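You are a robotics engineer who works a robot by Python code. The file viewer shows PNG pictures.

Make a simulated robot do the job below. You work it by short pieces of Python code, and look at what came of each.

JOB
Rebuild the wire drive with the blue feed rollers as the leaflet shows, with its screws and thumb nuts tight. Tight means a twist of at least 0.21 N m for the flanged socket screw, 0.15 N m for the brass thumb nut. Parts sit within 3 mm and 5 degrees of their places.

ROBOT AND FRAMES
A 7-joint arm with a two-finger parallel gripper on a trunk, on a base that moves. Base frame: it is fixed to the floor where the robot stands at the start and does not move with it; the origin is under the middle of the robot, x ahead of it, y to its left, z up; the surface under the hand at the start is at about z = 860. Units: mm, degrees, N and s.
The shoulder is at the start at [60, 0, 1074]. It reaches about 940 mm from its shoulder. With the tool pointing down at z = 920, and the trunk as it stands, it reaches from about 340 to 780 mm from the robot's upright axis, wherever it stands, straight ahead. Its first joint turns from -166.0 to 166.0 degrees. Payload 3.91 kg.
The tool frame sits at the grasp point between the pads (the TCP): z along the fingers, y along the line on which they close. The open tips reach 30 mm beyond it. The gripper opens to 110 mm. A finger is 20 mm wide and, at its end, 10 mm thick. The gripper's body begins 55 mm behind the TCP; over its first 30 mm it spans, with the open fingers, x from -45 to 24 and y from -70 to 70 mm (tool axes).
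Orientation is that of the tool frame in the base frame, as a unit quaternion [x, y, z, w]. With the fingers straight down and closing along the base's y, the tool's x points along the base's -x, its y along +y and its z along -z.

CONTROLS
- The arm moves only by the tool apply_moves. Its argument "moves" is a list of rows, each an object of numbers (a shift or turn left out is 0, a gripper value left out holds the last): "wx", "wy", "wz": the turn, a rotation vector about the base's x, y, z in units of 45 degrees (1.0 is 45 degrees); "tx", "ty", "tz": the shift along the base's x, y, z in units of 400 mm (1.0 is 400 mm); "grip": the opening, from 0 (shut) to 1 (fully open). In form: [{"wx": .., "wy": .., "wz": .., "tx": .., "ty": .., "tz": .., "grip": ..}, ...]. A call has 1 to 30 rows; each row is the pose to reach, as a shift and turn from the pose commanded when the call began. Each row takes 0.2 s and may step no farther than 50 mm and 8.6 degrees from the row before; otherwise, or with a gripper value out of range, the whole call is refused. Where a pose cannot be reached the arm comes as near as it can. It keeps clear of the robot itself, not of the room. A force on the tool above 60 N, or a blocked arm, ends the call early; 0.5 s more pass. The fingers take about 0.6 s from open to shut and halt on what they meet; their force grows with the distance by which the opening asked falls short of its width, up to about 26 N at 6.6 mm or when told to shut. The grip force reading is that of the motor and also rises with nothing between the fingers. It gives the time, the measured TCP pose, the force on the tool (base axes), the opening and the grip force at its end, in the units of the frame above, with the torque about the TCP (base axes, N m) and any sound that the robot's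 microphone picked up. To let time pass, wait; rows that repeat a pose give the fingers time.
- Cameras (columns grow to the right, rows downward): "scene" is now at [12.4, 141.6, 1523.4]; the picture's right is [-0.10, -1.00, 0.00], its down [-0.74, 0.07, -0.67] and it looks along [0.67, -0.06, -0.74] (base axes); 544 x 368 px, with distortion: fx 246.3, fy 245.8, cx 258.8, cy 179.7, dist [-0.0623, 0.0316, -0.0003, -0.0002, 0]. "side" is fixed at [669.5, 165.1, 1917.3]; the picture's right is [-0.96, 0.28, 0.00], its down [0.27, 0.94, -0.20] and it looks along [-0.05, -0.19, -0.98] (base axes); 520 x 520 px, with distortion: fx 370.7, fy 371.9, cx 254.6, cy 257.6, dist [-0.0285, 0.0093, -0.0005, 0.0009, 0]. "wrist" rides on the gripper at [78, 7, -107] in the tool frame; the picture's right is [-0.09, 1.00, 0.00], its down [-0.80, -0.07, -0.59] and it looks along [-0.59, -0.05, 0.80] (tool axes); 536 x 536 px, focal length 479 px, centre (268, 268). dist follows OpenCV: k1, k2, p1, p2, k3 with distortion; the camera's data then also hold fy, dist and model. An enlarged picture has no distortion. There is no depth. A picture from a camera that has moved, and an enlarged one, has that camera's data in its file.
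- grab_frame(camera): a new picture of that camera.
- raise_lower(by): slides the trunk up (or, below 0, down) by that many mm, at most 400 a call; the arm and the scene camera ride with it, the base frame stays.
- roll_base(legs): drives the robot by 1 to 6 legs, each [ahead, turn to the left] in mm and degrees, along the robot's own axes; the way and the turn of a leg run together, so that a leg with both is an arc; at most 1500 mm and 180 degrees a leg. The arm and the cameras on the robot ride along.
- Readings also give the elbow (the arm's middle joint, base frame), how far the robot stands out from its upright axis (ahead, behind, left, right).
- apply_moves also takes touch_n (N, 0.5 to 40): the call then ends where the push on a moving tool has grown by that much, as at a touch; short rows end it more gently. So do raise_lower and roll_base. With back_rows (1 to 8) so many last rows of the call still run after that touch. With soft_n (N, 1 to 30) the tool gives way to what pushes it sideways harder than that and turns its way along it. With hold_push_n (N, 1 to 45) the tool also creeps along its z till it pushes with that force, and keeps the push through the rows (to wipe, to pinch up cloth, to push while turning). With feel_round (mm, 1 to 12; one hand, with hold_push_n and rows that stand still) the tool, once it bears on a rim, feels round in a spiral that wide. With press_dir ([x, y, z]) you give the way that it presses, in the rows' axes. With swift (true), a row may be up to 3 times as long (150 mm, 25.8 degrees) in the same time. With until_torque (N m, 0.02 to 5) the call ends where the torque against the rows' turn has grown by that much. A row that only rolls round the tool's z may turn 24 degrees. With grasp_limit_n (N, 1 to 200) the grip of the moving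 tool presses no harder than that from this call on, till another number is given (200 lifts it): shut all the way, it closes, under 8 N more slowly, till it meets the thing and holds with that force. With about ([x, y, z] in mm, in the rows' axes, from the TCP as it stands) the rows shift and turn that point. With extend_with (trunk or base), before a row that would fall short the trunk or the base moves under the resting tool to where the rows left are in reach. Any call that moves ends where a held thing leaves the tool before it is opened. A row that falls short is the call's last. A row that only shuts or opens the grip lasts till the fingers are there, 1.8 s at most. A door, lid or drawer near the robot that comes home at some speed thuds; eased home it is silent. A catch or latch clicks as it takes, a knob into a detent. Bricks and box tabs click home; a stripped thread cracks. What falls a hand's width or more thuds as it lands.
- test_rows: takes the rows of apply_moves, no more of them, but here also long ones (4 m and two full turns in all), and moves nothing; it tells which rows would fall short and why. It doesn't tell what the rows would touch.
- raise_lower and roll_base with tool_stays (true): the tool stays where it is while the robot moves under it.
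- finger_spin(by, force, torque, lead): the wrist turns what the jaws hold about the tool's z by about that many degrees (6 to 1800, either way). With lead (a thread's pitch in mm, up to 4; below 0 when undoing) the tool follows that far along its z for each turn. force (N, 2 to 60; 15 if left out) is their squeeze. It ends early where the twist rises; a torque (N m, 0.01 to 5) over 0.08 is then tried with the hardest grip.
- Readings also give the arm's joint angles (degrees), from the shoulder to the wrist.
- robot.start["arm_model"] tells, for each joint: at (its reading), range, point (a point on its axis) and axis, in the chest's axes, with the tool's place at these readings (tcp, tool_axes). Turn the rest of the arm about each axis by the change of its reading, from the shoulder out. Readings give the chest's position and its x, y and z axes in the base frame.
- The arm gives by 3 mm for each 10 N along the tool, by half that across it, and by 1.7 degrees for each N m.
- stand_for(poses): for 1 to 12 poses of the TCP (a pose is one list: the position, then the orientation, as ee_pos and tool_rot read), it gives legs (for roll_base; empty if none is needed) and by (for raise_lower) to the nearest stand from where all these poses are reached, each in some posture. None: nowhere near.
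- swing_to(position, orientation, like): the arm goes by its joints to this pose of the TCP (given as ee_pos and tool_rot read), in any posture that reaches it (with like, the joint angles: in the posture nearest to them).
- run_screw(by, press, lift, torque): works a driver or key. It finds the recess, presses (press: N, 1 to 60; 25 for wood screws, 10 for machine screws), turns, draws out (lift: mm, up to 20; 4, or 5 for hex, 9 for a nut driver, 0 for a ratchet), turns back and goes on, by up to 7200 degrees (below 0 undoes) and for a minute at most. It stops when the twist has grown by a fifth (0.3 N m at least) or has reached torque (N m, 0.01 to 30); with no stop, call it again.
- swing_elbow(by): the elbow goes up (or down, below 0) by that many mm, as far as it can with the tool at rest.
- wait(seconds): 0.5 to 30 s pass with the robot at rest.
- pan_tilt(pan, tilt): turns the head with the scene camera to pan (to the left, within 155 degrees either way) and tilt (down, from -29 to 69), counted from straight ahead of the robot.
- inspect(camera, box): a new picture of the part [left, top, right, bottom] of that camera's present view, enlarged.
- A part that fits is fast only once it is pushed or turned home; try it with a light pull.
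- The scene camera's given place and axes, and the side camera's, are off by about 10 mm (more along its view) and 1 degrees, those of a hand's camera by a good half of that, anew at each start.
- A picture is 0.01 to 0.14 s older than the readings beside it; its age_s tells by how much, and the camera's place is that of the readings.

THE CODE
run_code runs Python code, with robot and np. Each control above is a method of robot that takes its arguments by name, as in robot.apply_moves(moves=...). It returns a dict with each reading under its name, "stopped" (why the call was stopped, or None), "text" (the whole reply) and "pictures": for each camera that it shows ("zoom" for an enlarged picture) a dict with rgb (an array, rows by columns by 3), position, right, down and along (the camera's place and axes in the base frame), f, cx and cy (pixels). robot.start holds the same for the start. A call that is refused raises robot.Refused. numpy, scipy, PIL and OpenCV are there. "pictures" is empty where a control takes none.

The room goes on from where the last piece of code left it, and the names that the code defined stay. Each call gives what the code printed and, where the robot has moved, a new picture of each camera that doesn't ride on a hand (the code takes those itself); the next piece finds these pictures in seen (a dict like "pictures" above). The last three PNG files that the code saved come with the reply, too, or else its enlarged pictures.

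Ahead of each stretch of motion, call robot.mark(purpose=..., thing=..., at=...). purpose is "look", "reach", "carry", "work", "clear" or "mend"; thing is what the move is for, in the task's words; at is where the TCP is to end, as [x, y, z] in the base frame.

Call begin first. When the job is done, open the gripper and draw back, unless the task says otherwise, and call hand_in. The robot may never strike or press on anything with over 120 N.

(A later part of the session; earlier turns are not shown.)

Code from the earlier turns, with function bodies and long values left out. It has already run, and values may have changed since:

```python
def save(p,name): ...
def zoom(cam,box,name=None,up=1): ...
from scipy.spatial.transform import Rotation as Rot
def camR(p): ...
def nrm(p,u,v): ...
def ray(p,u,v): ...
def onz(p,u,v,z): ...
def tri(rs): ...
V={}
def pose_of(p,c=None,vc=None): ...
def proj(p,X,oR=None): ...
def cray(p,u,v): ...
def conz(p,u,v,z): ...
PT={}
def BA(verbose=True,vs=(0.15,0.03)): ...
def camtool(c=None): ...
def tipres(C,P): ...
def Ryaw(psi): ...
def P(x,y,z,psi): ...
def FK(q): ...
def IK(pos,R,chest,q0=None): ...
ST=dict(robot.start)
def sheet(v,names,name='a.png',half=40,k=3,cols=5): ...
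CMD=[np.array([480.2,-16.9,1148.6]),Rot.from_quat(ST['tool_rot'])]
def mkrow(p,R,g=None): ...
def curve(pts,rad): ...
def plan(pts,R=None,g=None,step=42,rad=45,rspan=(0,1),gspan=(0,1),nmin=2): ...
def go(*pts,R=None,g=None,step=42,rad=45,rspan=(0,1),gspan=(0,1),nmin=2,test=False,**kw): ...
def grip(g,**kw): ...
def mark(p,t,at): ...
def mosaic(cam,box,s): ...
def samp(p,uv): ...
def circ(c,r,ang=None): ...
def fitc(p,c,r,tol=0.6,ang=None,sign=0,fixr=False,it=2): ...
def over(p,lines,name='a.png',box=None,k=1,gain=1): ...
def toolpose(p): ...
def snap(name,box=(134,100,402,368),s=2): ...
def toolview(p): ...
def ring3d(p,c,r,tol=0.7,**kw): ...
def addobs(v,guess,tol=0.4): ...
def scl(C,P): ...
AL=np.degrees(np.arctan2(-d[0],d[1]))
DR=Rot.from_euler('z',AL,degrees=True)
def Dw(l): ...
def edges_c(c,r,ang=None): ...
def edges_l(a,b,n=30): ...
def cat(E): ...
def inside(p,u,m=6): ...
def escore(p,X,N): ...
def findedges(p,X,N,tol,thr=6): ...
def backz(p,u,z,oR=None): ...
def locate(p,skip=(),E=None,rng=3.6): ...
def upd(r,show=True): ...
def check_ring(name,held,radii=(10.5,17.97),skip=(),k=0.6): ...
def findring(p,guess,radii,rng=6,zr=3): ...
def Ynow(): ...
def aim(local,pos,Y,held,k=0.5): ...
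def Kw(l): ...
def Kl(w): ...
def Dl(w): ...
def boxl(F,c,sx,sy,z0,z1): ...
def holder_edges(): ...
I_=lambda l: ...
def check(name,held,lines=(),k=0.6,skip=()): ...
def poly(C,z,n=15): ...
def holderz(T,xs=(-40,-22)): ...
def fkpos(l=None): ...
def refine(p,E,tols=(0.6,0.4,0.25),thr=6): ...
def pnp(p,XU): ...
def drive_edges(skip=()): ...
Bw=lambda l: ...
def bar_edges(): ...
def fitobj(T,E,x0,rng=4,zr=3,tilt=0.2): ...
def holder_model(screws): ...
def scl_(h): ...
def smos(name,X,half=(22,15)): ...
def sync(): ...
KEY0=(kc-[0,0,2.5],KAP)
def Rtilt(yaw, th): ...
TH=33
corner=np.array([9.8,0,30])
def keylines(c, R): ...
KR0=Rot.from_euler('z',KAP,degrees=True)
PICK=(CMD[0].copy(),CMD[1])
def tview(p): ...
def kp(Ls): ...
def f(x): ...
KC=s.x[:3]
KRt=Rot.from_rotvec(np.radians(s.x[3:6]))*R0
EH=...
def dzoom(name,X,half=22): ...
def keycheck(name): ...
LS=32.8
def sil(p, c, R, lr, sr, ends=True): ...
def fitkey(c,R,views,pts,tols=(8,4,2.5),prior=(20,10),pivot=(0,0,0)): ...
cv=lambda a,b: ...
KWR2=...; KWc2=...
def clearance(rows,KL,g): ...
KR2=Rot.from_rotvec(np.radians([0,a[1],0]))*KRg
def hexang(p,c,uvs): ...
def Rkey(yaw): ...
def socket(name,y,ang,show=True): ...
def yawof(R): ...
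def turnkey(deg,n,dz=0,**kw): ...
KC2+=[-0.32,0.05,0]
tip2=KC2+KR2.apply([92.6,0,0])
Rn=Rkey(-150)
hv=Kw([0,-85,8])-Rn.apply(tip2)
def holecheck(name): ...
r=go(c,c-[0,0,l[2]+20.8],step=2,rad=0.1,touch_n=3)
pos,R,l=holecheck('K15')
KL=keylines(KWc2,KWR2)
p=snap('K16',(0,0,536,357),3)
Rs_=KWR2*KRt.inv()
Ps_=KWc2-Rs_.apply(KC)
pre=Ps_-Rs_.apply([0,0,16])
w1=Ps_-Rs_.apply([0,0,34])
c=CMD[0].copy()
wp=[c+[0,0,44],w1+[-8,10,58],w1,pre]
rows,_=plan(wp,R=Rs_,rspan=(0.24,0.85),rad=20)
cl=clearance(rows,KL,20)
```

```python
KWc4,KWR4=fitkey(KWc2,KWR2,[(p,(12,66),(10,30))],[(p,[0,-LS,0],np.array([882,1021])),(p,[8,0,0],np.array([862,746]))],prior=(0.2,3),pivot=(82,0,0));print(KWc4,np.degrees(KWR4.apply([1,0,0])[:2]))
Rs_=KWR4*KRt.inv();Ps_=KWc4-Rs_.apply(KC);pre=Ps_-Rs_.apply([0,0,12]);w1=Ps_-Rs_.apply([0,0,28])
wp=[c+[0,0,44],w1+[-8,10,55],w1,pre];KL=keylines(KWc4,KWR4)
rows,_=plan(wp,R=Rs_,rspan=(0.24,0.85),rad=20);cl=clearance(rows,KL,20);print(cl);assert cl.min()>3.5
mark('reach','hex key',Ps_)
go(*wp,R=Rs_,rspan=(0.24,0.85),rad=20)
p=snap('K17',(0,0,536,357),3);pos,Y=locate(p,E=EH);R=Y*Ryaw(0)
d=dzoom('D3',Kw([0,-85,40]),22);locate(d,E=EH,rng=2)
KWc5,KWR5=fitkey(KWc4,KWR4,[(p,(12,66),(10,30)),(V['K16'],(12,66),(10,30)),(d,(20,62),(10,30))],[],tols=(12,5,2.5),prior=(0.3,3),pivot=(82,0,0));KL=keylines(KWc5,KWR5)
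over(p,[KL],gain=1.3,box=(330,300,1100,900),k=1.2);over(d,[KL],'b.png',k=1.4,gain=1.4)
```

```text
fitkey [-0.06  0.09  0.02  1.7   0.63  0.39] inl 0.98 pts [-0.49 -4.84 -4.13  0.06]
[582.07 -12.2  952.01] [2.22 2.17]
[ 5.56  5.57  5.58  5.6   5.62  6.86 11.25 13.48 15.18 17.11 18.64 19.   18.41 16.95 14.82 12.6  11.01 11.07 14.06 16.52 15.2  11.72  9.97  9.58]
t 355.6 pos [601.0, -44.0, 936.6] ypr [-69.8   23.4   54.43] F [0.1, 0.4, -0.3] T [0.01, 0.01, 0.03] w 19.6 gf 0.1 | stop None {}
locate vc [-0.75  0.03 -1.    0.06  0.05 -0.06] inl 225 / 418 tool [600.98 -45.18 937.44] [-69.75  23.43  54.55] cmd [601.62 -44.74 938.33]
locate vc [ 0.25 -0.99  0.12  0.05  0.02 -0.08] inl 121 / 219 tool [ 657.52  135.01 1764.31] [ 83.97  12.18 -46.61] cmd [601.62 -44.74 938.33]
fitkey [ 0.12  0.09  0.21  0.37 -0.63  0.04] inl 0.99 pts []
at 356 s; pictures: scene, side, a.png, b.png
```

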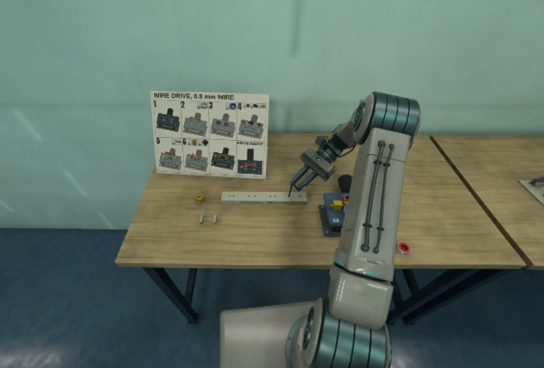

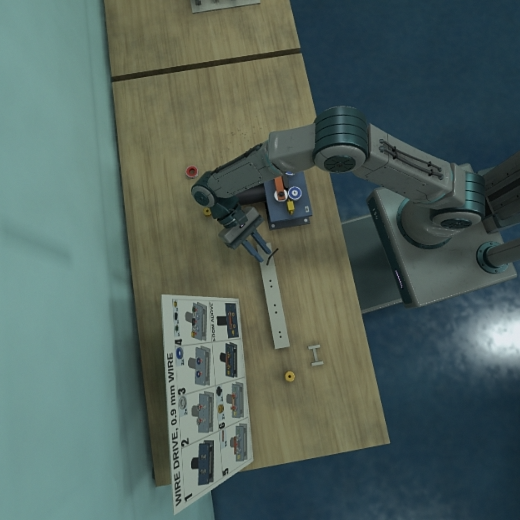

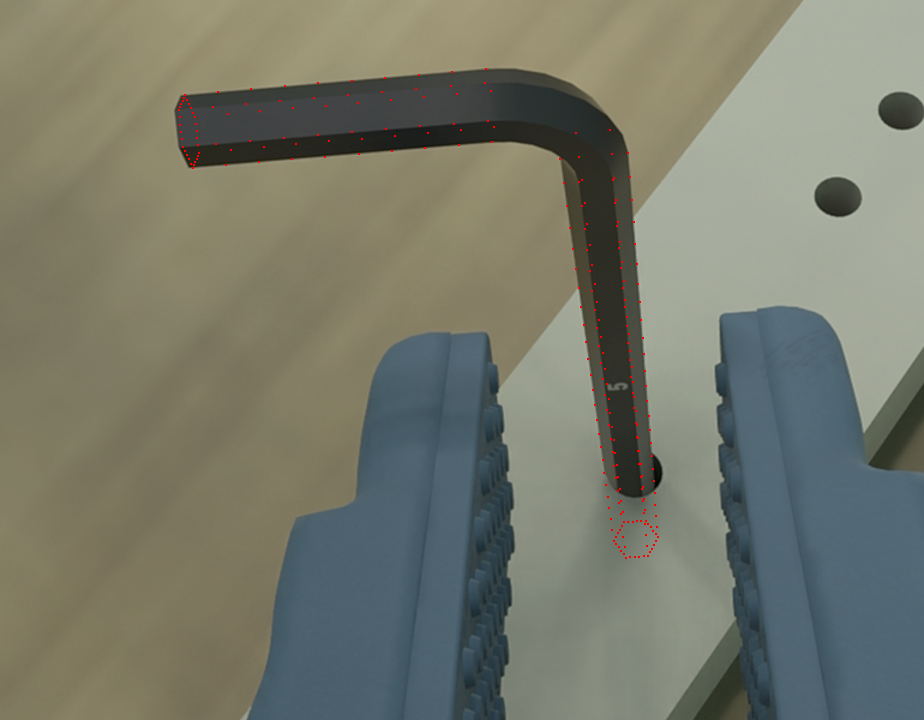

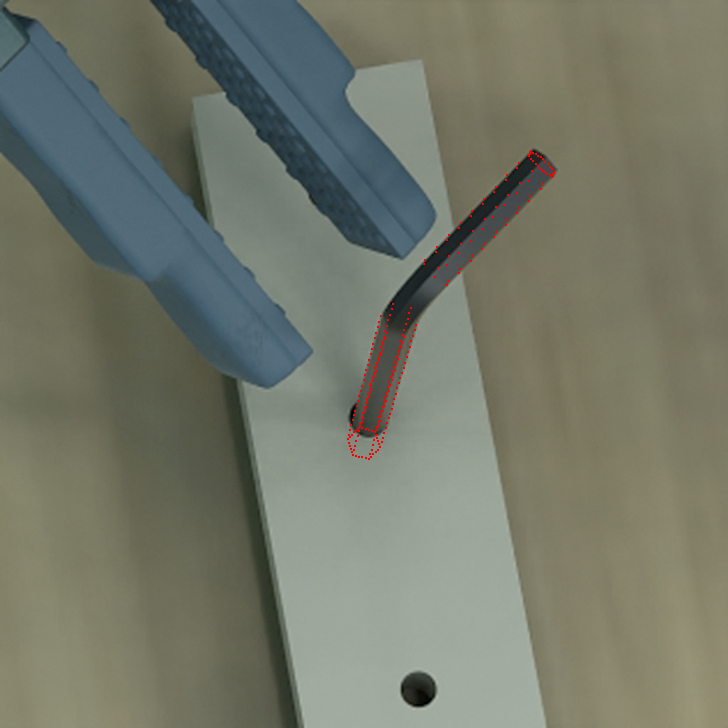

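```python
CMD[0]+=0.5*(pos-CMD[0]);CMD[1]=Rot.concatenate([R,Rot.from_quat(ST['tool_rot']),CMD[1]]).mean()
KRn=Rot.from_euler('z',0)*Rtilt(0,TH).inv();KCn=KC*[1,0,1]+KRn.apply([0,0,1.0])
Rs_=KWR5*KRn.inv();Ps_=KWc5-Rs_.apply(KCn)
go(Ps_,R=Rs_,step=5,touch_n=3)
p=snap('K18',(0,0,536,357),3);pos,Y=locate(p,E=EH);R=Y*Ryaw(0)
dep=KWR5.inv().apply(pos+R.apply(corner)-KWc5);print('finger corner in key frame',dep)
over(p,[KL],gain=1.3,box=(330,300,1100,900),k=1.0)
assert -4.8<dep[2]<-2.4 and abs(dep[1])<1.2
grip(0)
p=snap('K19',(134,100,402,300),3);over(tview(p),[keylines(KCn,KRn)],'b.png',gain=1.4)
```

```text
t 356.8 pos [597.1, -35.0, 933.1] ypr [-69.8   23.4   54.43] F [-0.3, -0.4, -0.4] T [-0.02, 0.04, 0.0] w 19.6 gf 0.1 | stop None {}
locate vc [-0.45  0.04 -0.19  0.13 -0.01 -0.12] inl 225 / 411 tool [596.11 -35.11 933.53] [-69.72  23.43  54.52] cmd [596.01 -35.08 932.13]
finger corner in key frame [26.45  0.2  -3.37]
t 357.3 pos [597.2, -34.9, 933.1] ypr [-69.72  23.61  54.37] F [-0.1, -0.4, -0.8] T [0.01, 0.01, 0.0] w 5.1 gf 26.2 | stop None {'mean force': [-0.42, -0.12, 0.34]}
at 357 s; pictures: scene, side, a.png, b.png
```

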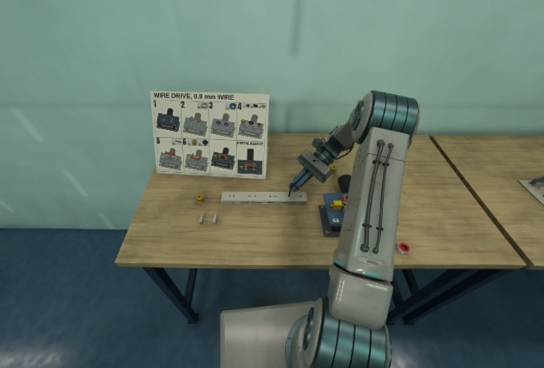

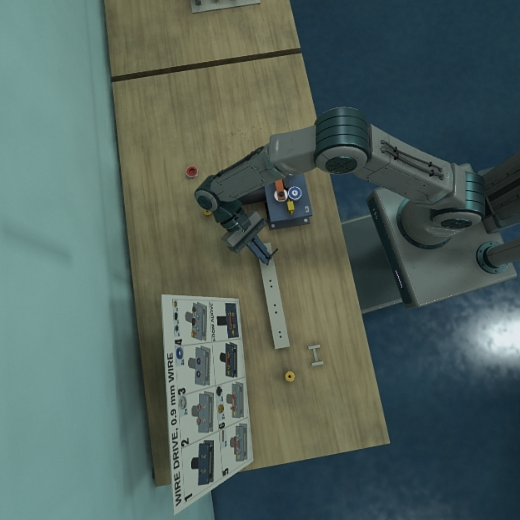

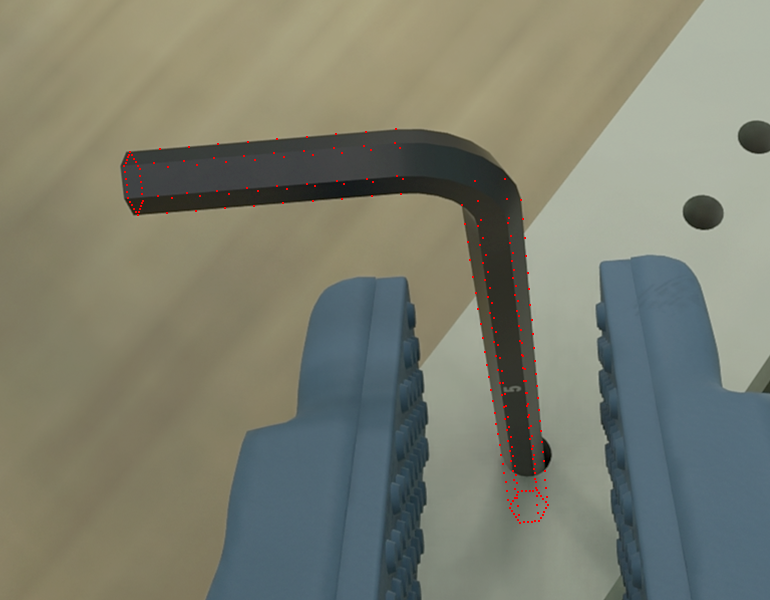

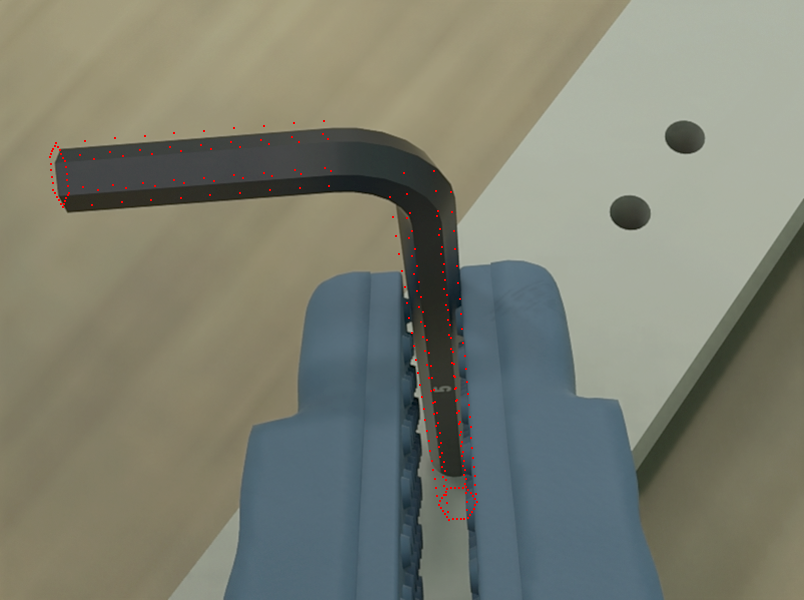

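```python
KCn=R.inv().apply(KWc5-pos);KRn=R.inv()*KWR5
Rl=KR0*KRn.inv();Pl=KEY0[0]-Rl.apply(KCn);print(Pl,PICK[0])
mark('carry','hex key',Pl)
up=-KWR5.apply([1,0,0]);up=up*[0.75,0.75,1]
r=go(CMD[0]+26*up,step=5,touch_n=4);assert not r['stopped']
p=snap('K20',(134,100,402,300),3);T=tview(p)
c6,R6=fitkey(KCn,KRn,[(T,(12,22),(10,30))],[],tols=(8,4),prior=(0.5,2),pivot=(28,0,0));over(T,[keylines(KCn,KRn)],'b.png',gain=1.4)
assert 4<ST['width']<6 and np.linalg.norm(c6-KCn)<1.5
c=CMD[0].copy()
go(c+[-8,25,55],Pl+[0,0,100],Pl+[0,0,12],R=Rl,step=30,rspan=(0.08,0.9))
p=snap('K21',(134,100,402,300),3);over(tview(p),[keylines(KCn,KRn)],'a.png',gain=1.4);print(fkpos(),np.degrees((Rot.from_quat(ST['tool_rot'])*Rl.inv()).as_rotvec()))
```

```text
[482.34 451.36 889.52] [483.78 450.83 890.43]
t 359.3 pos [594.7, -36.3, 958.6] ypr [-69.72  23.61  54.37] F [-0.5, 0.5, 0.0] T [0.0, 0.03, 0.03] w 5.1 gf 25.8 | stop None {}
fitkey [ 0.22  0.41 -0.03 -0.14  0.6  -0.04] inl 1.0 pts []
t 364.3 pos [483.1, 452.9, 901.4] ypr [  4.41 -32.84   2.38] F [-0.5, 0.4, 0.3] T [0.0, -0.03, 0.01] w 5.1 gf 25.7 | stop None {}
[484.43 452.   901.38] [-0.08  0.08  0.01]
at 364 s; pictures: scene, side, b.png, a.png
```

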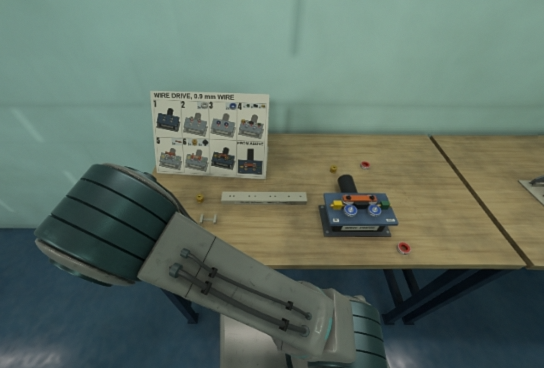

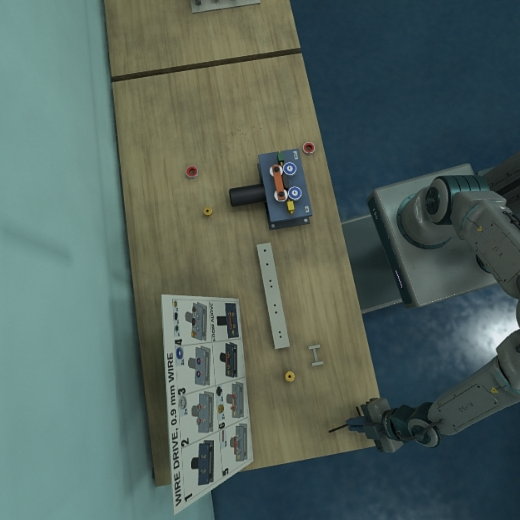

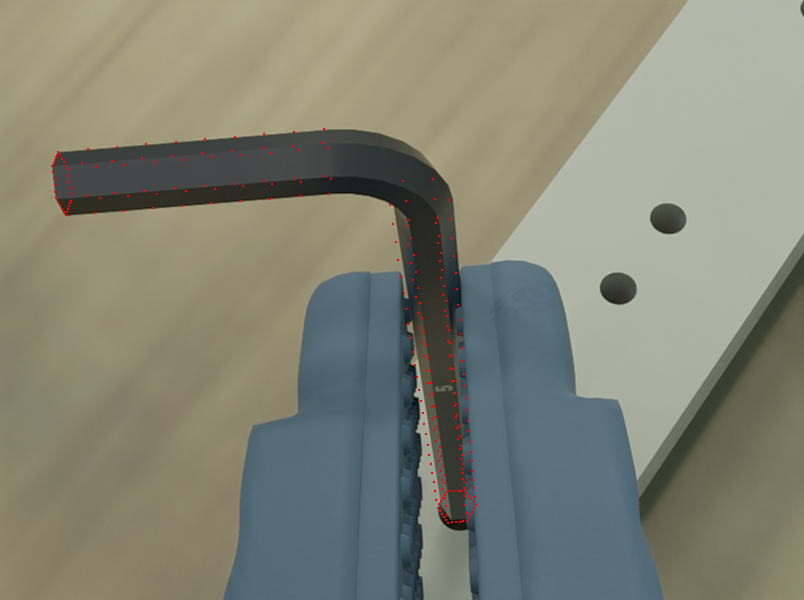

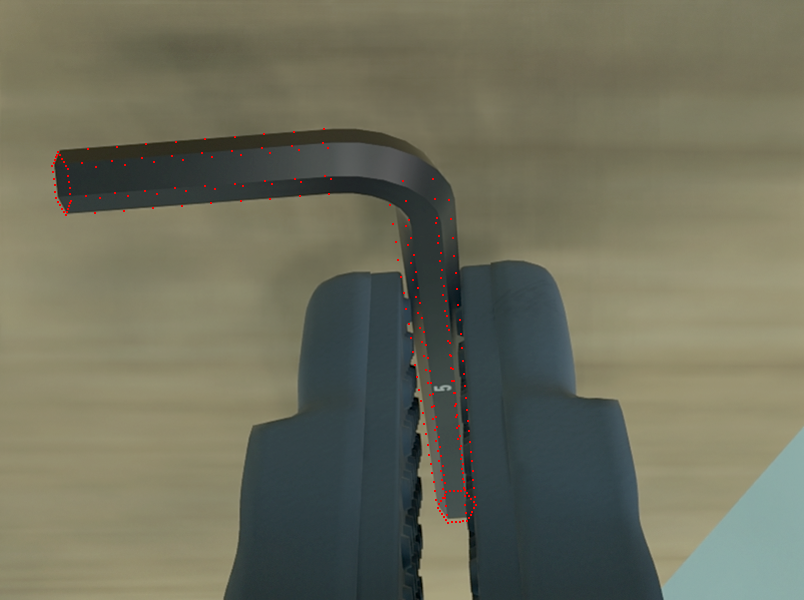

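```python
r=go(Pl+[0,0,-0.3],step=3,touch_n=3)
if r['stopped']: CMD[0]=(fkpos()+ST['ee_pos'])/2
assert fkpos()[2]<892
mark('clear','hex key',CMD[0]+[0,0,40]);grip(17)
n1=PT['nutL'];print(n1,PT['nut2']);t=n1+[0,0,20.6];c=CMD[0].copy()
mark('reach','brass thumb nut',t)
go(c+[0,0,70],t+[0,0,70],t+[0,0,22],R=AL,g=42,rspan=(0.1,0.85),gspan=(0.1,0.6),rad=35,step=36)
p=snap('N1',(190,105,368,283),3);T=toolview(p);over(T,[circ([0,0,-42.6],r) for r in (3.8,13,14)]+[circ([0,0,-66],12)],k=2,gain=1.2);print(fkpos(),CMD[0])
z=zoom('side',[322,398,366,442]);z['cam']='side';z['cx']-=.5;z['cy']-=.5;z['vc']=V['D0']['vc'];over(z,[keylines(KEY0[0],KR0)],'b.png')
```

```text
t 366.6 pos [482.3, 452.2, 890.7] ypr [  4.4  -32.81   2.37] F [-0.1, -0.7, 0.0] T [0.01, -0.02, 0.01] w 5.1 gf 26.4 | stop stopped in row 8: the force on the tool changed by as much as was asked; the commanded pose now lies on the row's line, as far along as the tool got {}
t 367.2 pos [482.7, 451.6, 890.4] ypr [  4.4  -32.81   2.37] F [-0.1, -0.4, 0.2] T [0.0, 0.01, -0.02] w 16.9 gf 0.1 | stop None {'mean force': [-0.22, -0.13, 0.47]}
[614.39 295.06 883.04] [ 707.08 -206.08  883.03]
t 370.0 pos [614.9, 294.0, 925.2] ypr [-6.19  0.12 -0.11] F [0.4, -0.3, 0.2] T [-0.01, -0.01, 0.0] w 41.6 gf 0.0 | stop None {}
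[615.12 293.83 924.71] [614.39 295.06 925.64]
at 370 s; pictures: scene, side, a.png, b.png
```

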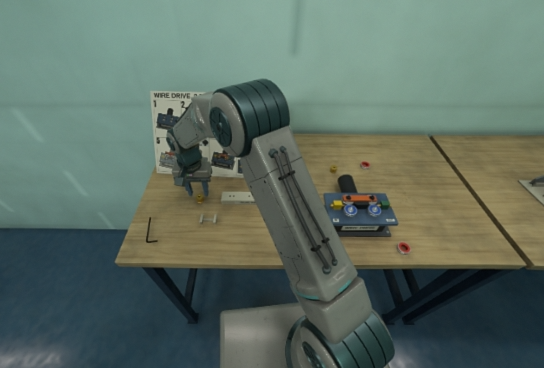

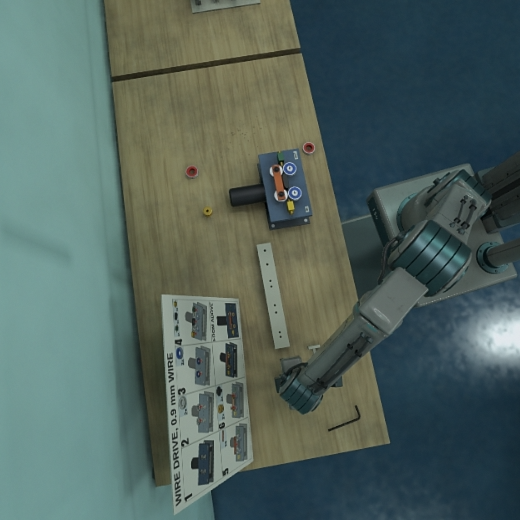

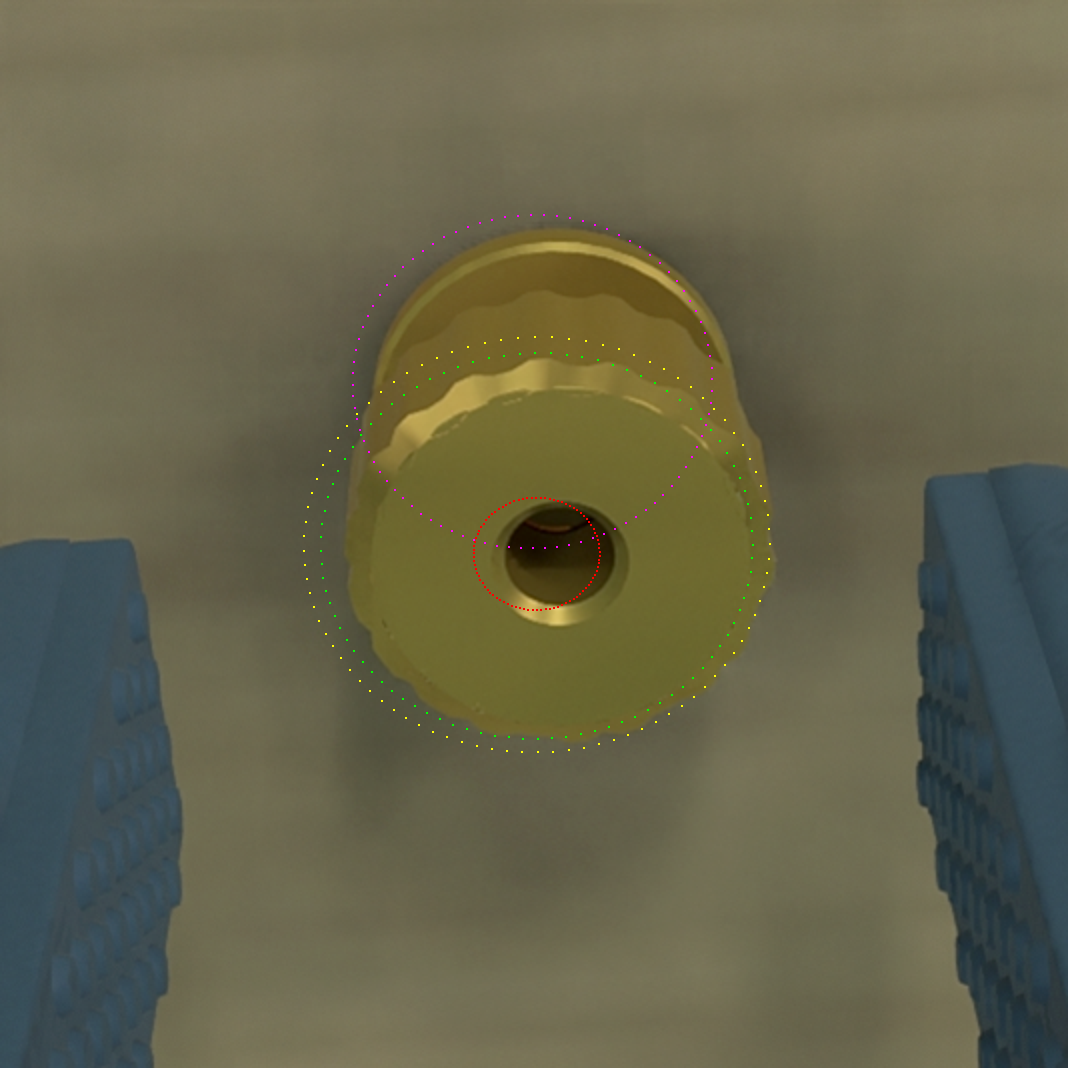

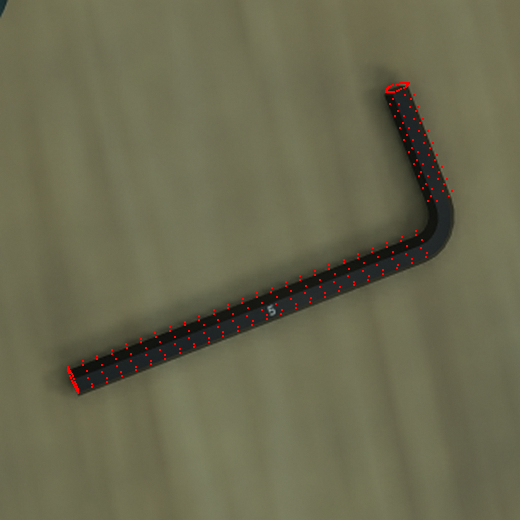

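```python
a=fitc(T,conz(T,560/2,562/2,-41.6),4.15,0.3);print(a);b=fitc(T,[a[0][0],a[0][1],-64.6],12,0.6,ang=np.arange(110,251,3),fixr=True);print(b,fitc(T,a[0],11.45,0.3))
RN=a[1];h=a[0]
c=CMD[0]+Ynow().apply((h-[0,0,-20.6])*[0.6,0.6,1]);go(c,step=12);grip(0)
p=snap('N2',(190,120,368,298),3);T=toolview(p);h=findring(p,[0,0,-20.8],(RN,11.45),2,1.5);print(h,fkpos(),ST['ee_pos'])
over(T,[circ(h,RN),circ(h,11.45),circ(h-[0,0,23],12)],k=2,gain=1.2)
```

```text
(array([  0.23,   1.38, -41.6 ]), np.float64(4.152646064634429), 0.9416666666666667)
(array([  0.49,   1.39, -64.6 ]), 12, 0.9787234042553191) (array([  0.25,   1.4 , -41.6 ]), np.float64(11.338026248183331), 0.6916666666666667)
t 370.7 pos [613.6, 294.0, 904.3] ypr [-6.19  0.01 -0.11] F [-0.3, 0.0, -0.2] T [-0.02, 0.0, -0.01] w 41.6 gf 0.1 | stop None {}
t 371.3 pos [613.6, 294.0, 904.2] ypr [-6.19  0.01 -0.11] F [0.3, -0.3, 0.7] T [0.02, -0.07, 0.0] w 25.1 gf 26.3 | stop None {'mean force': [-0.14, -0.09, 0.1]}
[(array([  0.65,  -0.03, -20.26]), 0.9666666666666667), (array([  1.31,  -0.06, -21.32]), 0.7416666666666667)]
[  1.02  -0.05 -20.85] [614.72 294.57 903.25] [613.6, 294.0, 904.2]
at 371 s; pictures: scene, side, a.png
```

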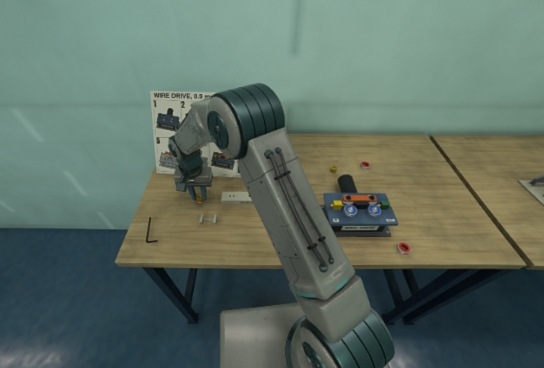

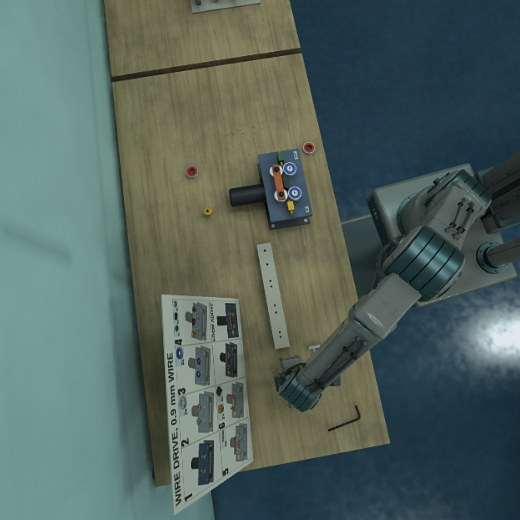

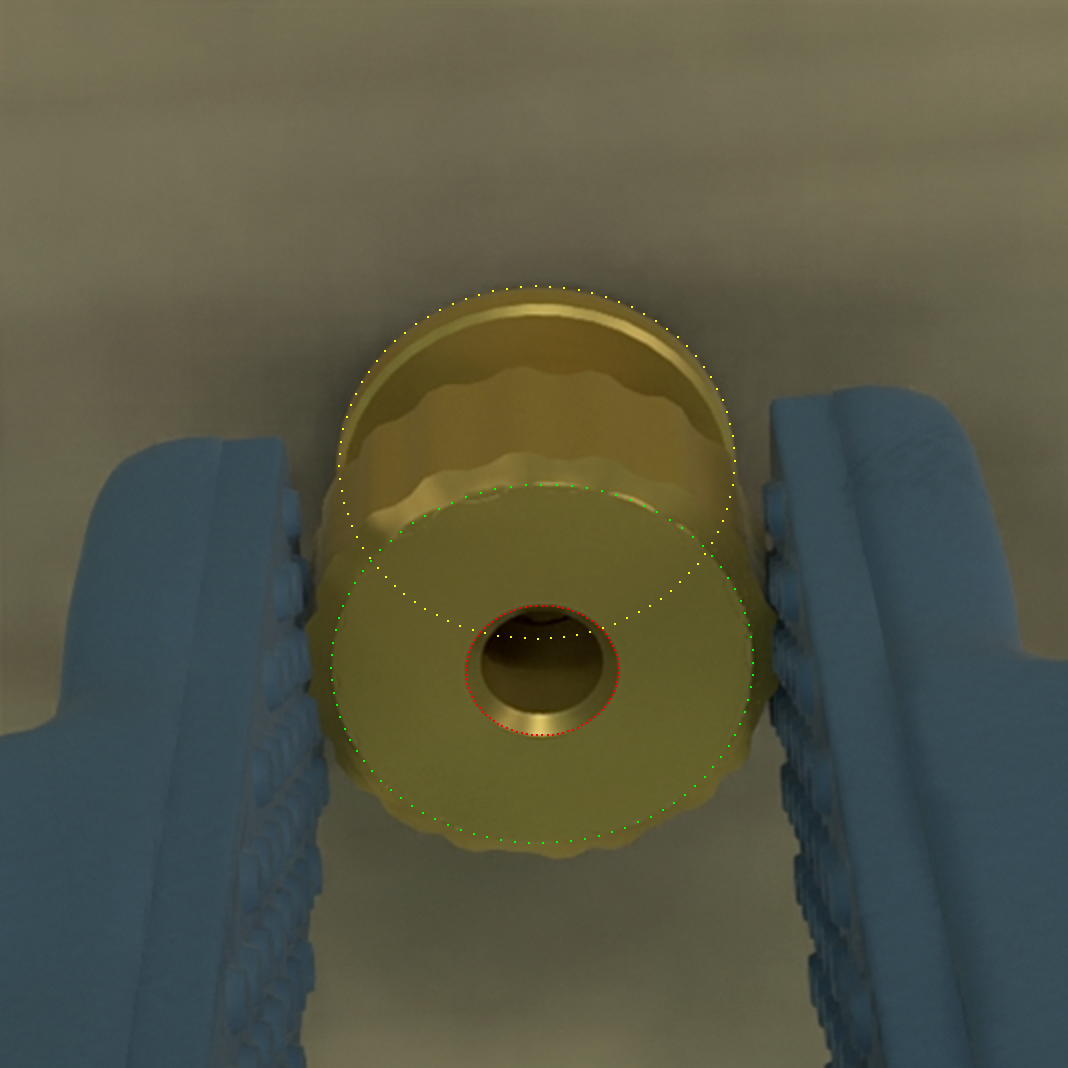

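```python
held=np.array([0.95,-0.03,-20.8-22.8]);nl=lambda h:[circ(h+[0,0,22.8],RN),circ(h+[0,0,22.8],11.4),circ(h,12)]
tg=Dw([-18.95,36.05,16])-DR.apply(held);c=CMD[0].copy()
mark('carry','brass thumb nut',tg+[0,0,5])
go([c[0],c[1],1000],tg+[0,0,62],tg+[0,0,17],rad=45)
pos,Y=check('W40',held,nl(held),k=0.8)
```

```text
t 375.3 pos [464.7, -166.4, 1006.6] ypr [-6.19  0.01 -0.11] F [-0.5, 0.8, -0.7] T [-0.01, 0.02, 0.03] w 25.3 gf 26.1 | stop None {}
locate vc [-1.75 -0.7   0.36  0.22 -0.14  0.15] inl 211 / 381 tool [ 463.65 -166.6  1007.21] [-6.02 -0.13  0.15] cmd [ 463.1  -165.36 1008.5 ]
in drive [-18.18  35.01  31.71]
at 375 s; pictures: scene, side, a.png
```

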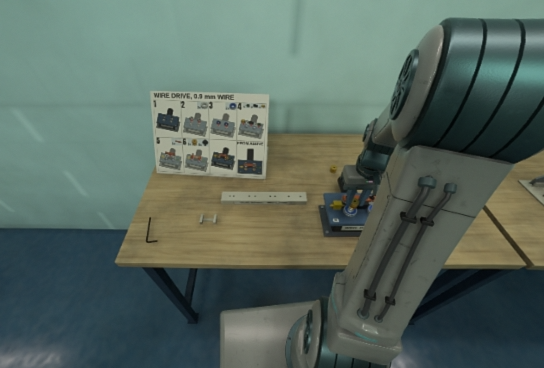

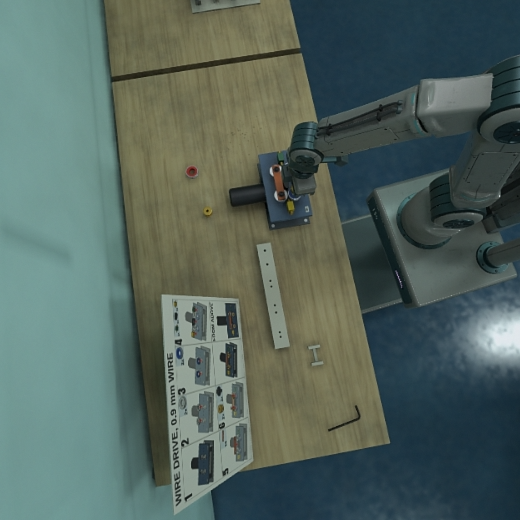

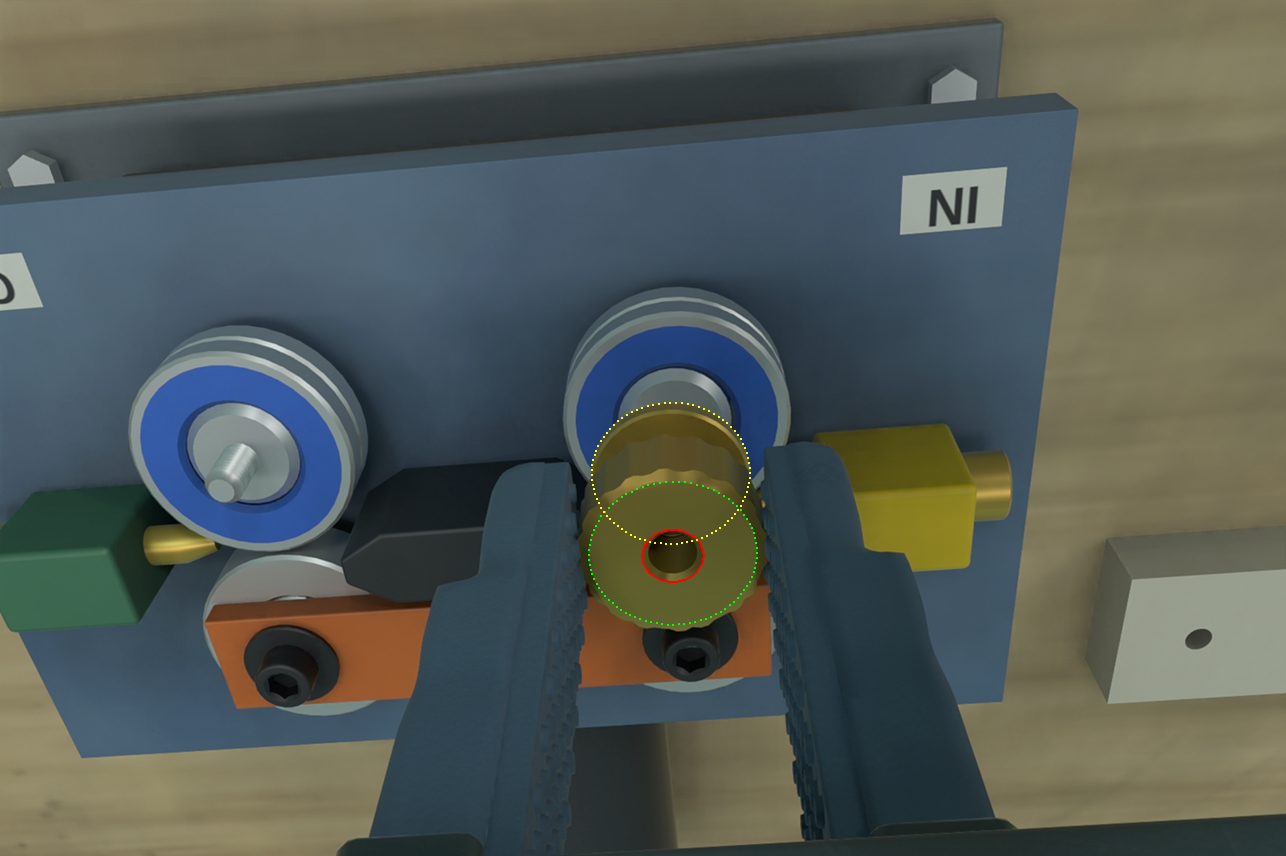

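```python
tg=aim([-18.95,36.05,16],pos,Y,held)
r=go([tg[0],tg[1],pos[2]-1],tg+[0,0,1.5],step=2.5,rad=1,touch_n=4)
pos,Y=check('W41',held,nl(held),k=0.8)
```

```text
t 377.5 pos [462.9, -165.7, 996.4] ypr [-6.19  0.01 -0.11] F [1.3, -0.8, -0.3] T [0.02, 0.01, -0.02] w 25.3 gf 25.8 | stop stopped in row 8: the force on the tool changed by as much as was asked; the commanded pose now lies on the row's line, as far along as the tool got {}
locate vc [-2.48  0.12 -0.55  0.36 -0.18  0.19] inl 187 / 373 tool [ 462.74 -165.56  996.11] [-6.03 -0.35  0.17] cmd [ 462.9 -165.7  996.4]
in drive [-19.03  35.97  20.61]
at 377 s; pictures: scene, side, a.png
```

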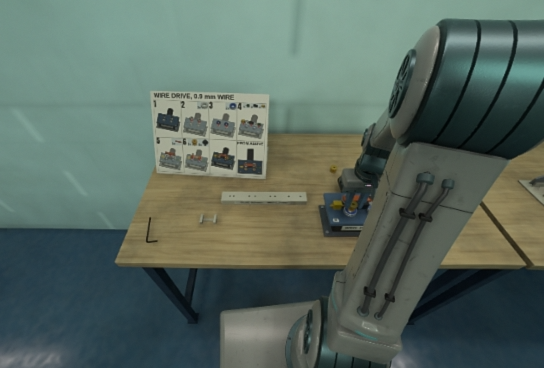

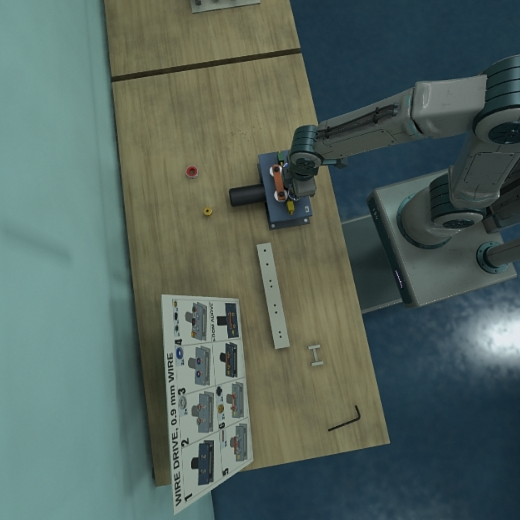

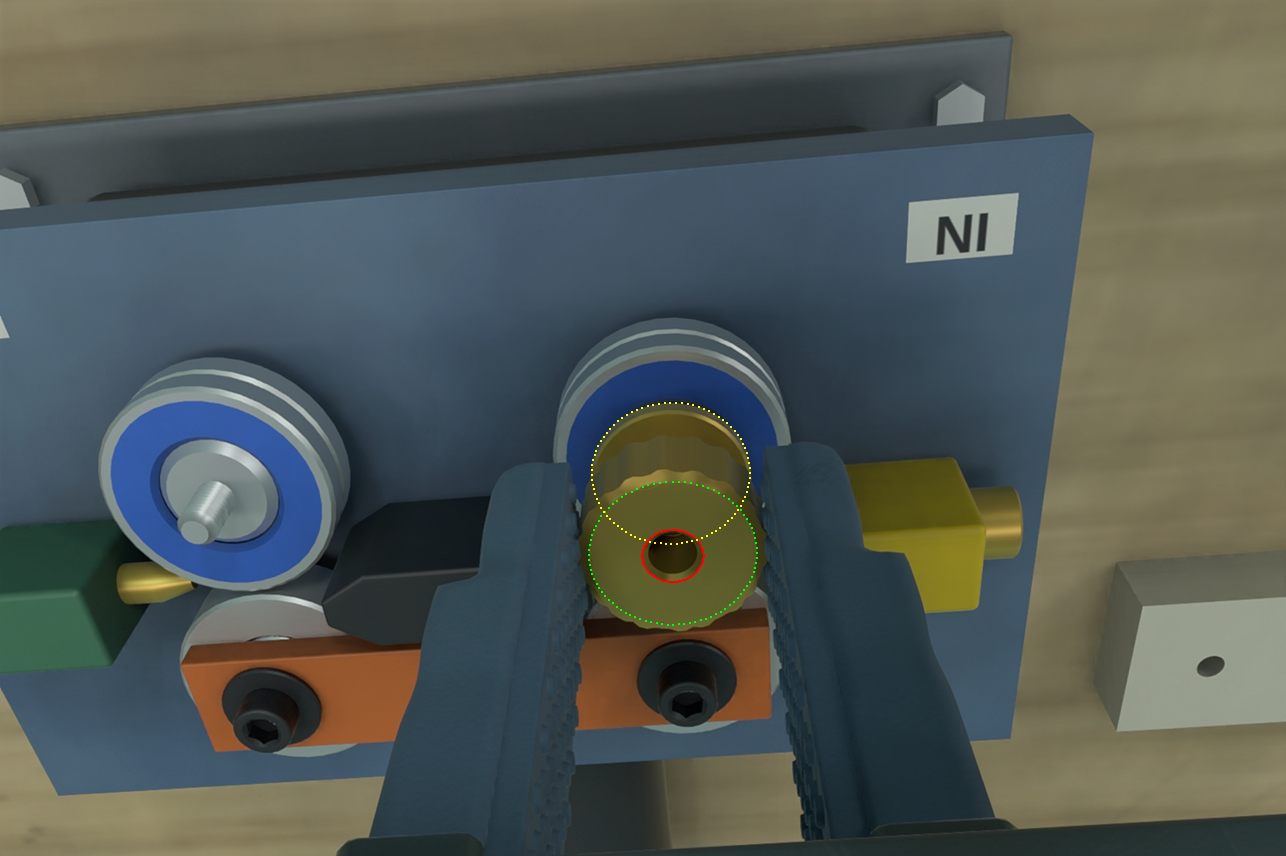

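```python
CMD[0]=pos.copy();mark('work','brass thumb nut',Dw([-18.95,36.05,59.6]))
go(pos+DR.apply([0.8,0,-0.6]),nmin=2)
r=upd(robot.finger_spin(by=1800,force=15,torque=0.22,lead=1.0));sync()
p=snap('W42',(0,0,536,357),3);pos,Y=locate(p);print(Dl(pos),ST['joint angles']);over(p,nl(Dw([-18.95,36.05,16])),k=0.8)
```

```text
t 378.1 pos [463.0, -165.7, 996.4] ypr [-6.19  0.12 -0.11] F [-0.6, -0.1, 0.3] T [-0.03, -0.07, -0.03] w 25.3 gf 26.0 | stop None {}
t 436.2 pos [464.0, -165.9, 993.6] ypr [-131.33    0.4     0.32] F [-0.8, 0.1, 0.5] T [0.0, 0.01, 0.06] w 39.7 gf 0.0 | stop the twist at the wrist rose to the torque asked for {'mean force': [-0.15, 0.33, 0.21], 'fingers rolled': 1443.0, 'strokes': 10}
locate vc [-0.29  1.58 -0.48 -0.26 -0.03  0.05] inl 140 / 311 tool [ 464.12 -165.5   992.88] [-131.13    0.38    0.04] cmd [ 464.2  -165.95  993.14]
[-18.87  36.06  60.98] [-19.5, 18.6, -52.4, 126.7, 21.3, 44.3, 84.2]
at 436 s; pictures: scene, side, a.png
```

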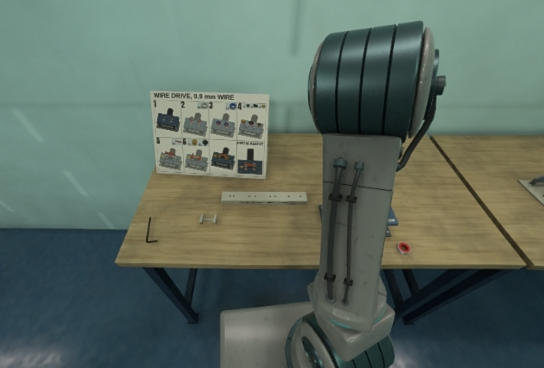

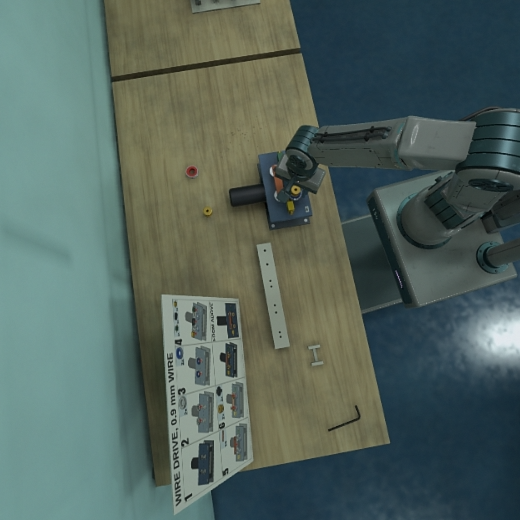

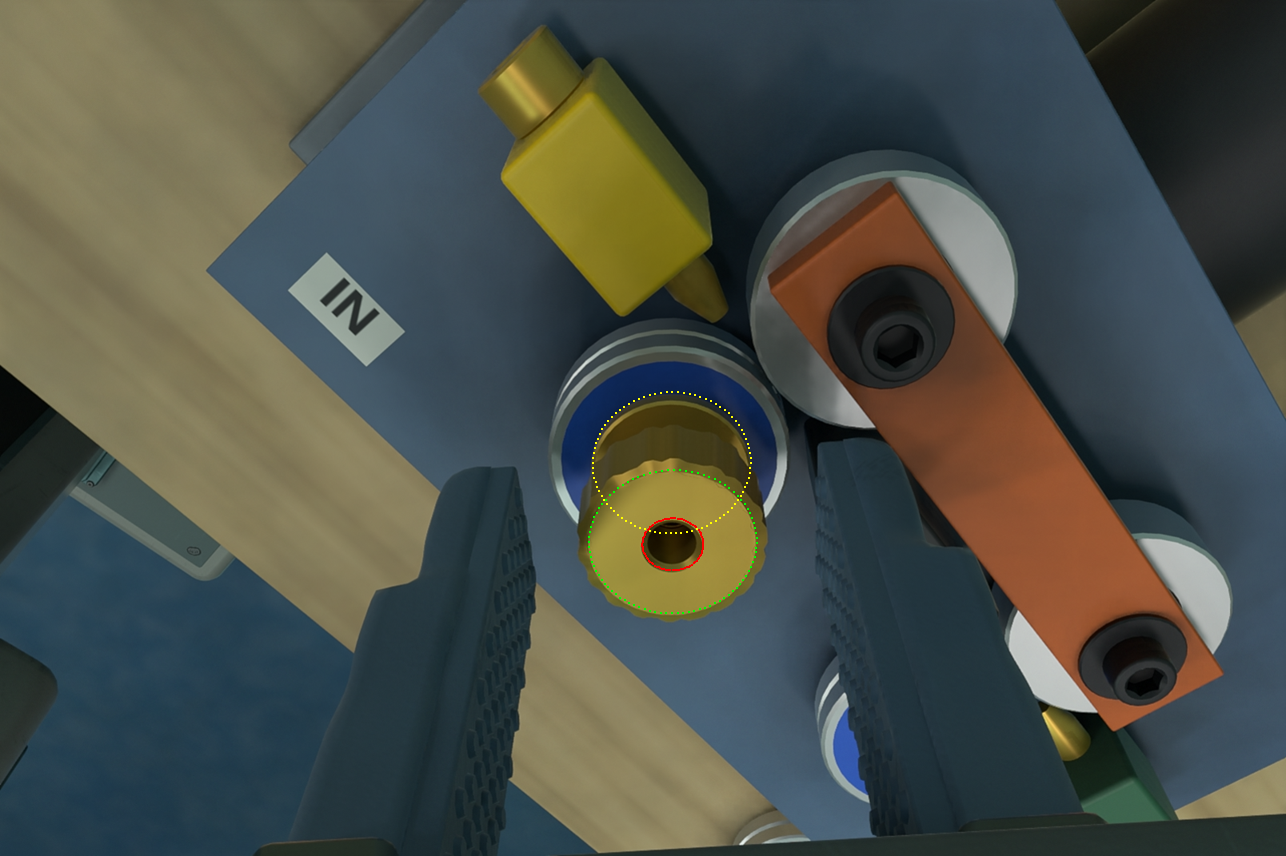

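```python
def nuttop(p,y):
    a=fitc(p,Dw([-18.95,y,38.8]),RN,0.4);o=Dl(pose_of(p)[0]);d=Dl(a[0])-o;s=(np.array([-18.95,y])-o[:2])@d[:2]/(d[:2]@d[:2]);print('nut top',o+s*d,a[1:])
nuttop(p,36.05)
CMD[0]=pos.copy();grip(0)
go(CMD[0]+[0,0,-0.01],R=Rot.from_euler('z',-4,degrees=True)*CMD[1],nmin=5)
upd(robot.wait(seconds=0.5));
```

```text
nut top [-19.04  36.12  39.38] (np.float64(4.179517481991784), 1.0083333333333333)
t 436.8 pos [464.0, -165.9, 993.6] ypr [-131.33    0.4     0.32] F [-0.1, 0.2, 0.9] T [0.01, -0.02, -0.02] w 24.8 gf 26.1 | stop None {'mean force': [-0.34, 0.44, -0.17]}
t 438.0 pos [464.0, -165.9, 993.6] ypr [-134.87    0.43    0.44] F [-0.2, -0.8, 0.1] T [-0.04, -0.02, 0.29] w 24.8 gf 26.3 | stop None {}
t 438.5 pos [464.0, -165.9, 993.6] ypr [-134.97    0.43    0.44] F [0.4, 0.0, -0.4] T [0.01, -0.02, 0.27] w 24.8 gf 26.0 | stop None {'mean force': [-0.36, -0.41, -0.03]}
at 438 s; pictures: scene, side
```

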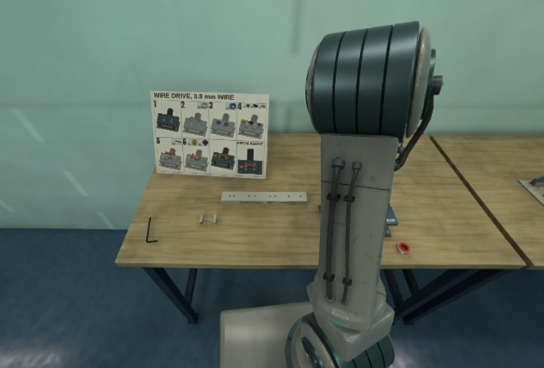

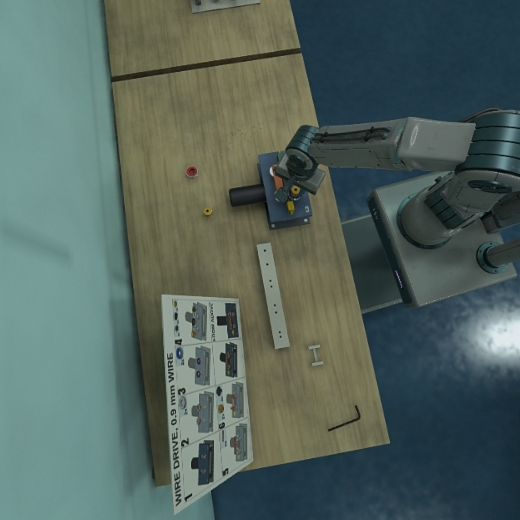

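```python
c=CMD[0].copy();mark('clear','brass thumb nut',[c[0],c[1],1025]);grip(40)
t=PT['nut2']+[0,0,20.6];mark('reach','second brass thumb nut',t)
go([c[0],c[1],1040],t+[-5,0,110],t+[0,0,22],R=AL,rspan=(0.08,0.9),rad=40)
p=snap('N3',(190,105,368,283),3);T=toolview(p);zt=882.9-(fkpos()[2]+ST['ee_pos'][2]+CMD[0][2])/3
h=findring(p,[0,0,zt],(RN,11.38),4,1.5);print(h,zt)
```

```text
t 439.0 pos [464.0, -165.9, 993.5] ypr [-135.33    0.39    0.34] F [0.2, 0.3, -0.4] T [0.02, -0.04, 0.01] w 39.7 gf 0.1 | stop None {'mean force': [0.01, -0.06, -0.11]}
t 443.8 pos [705.8, -205.4, 925.8] ypr [-6.42  0.24 -0.1 ] F [-0.2, 0.2, -0.1] T [-0.02, -0.01, 0.0] w 39.7 gf 0.0 | stop None {}
[(array([  0.66,   0.61, -42.38]), 0.95), (array([  0.8 ,   0.62, -42.55]), 0.6333333333333333)]
[  0.72   0.61 -42.45] -42.9496535522469
at 444 s; pictures: scene, side, a.png
```

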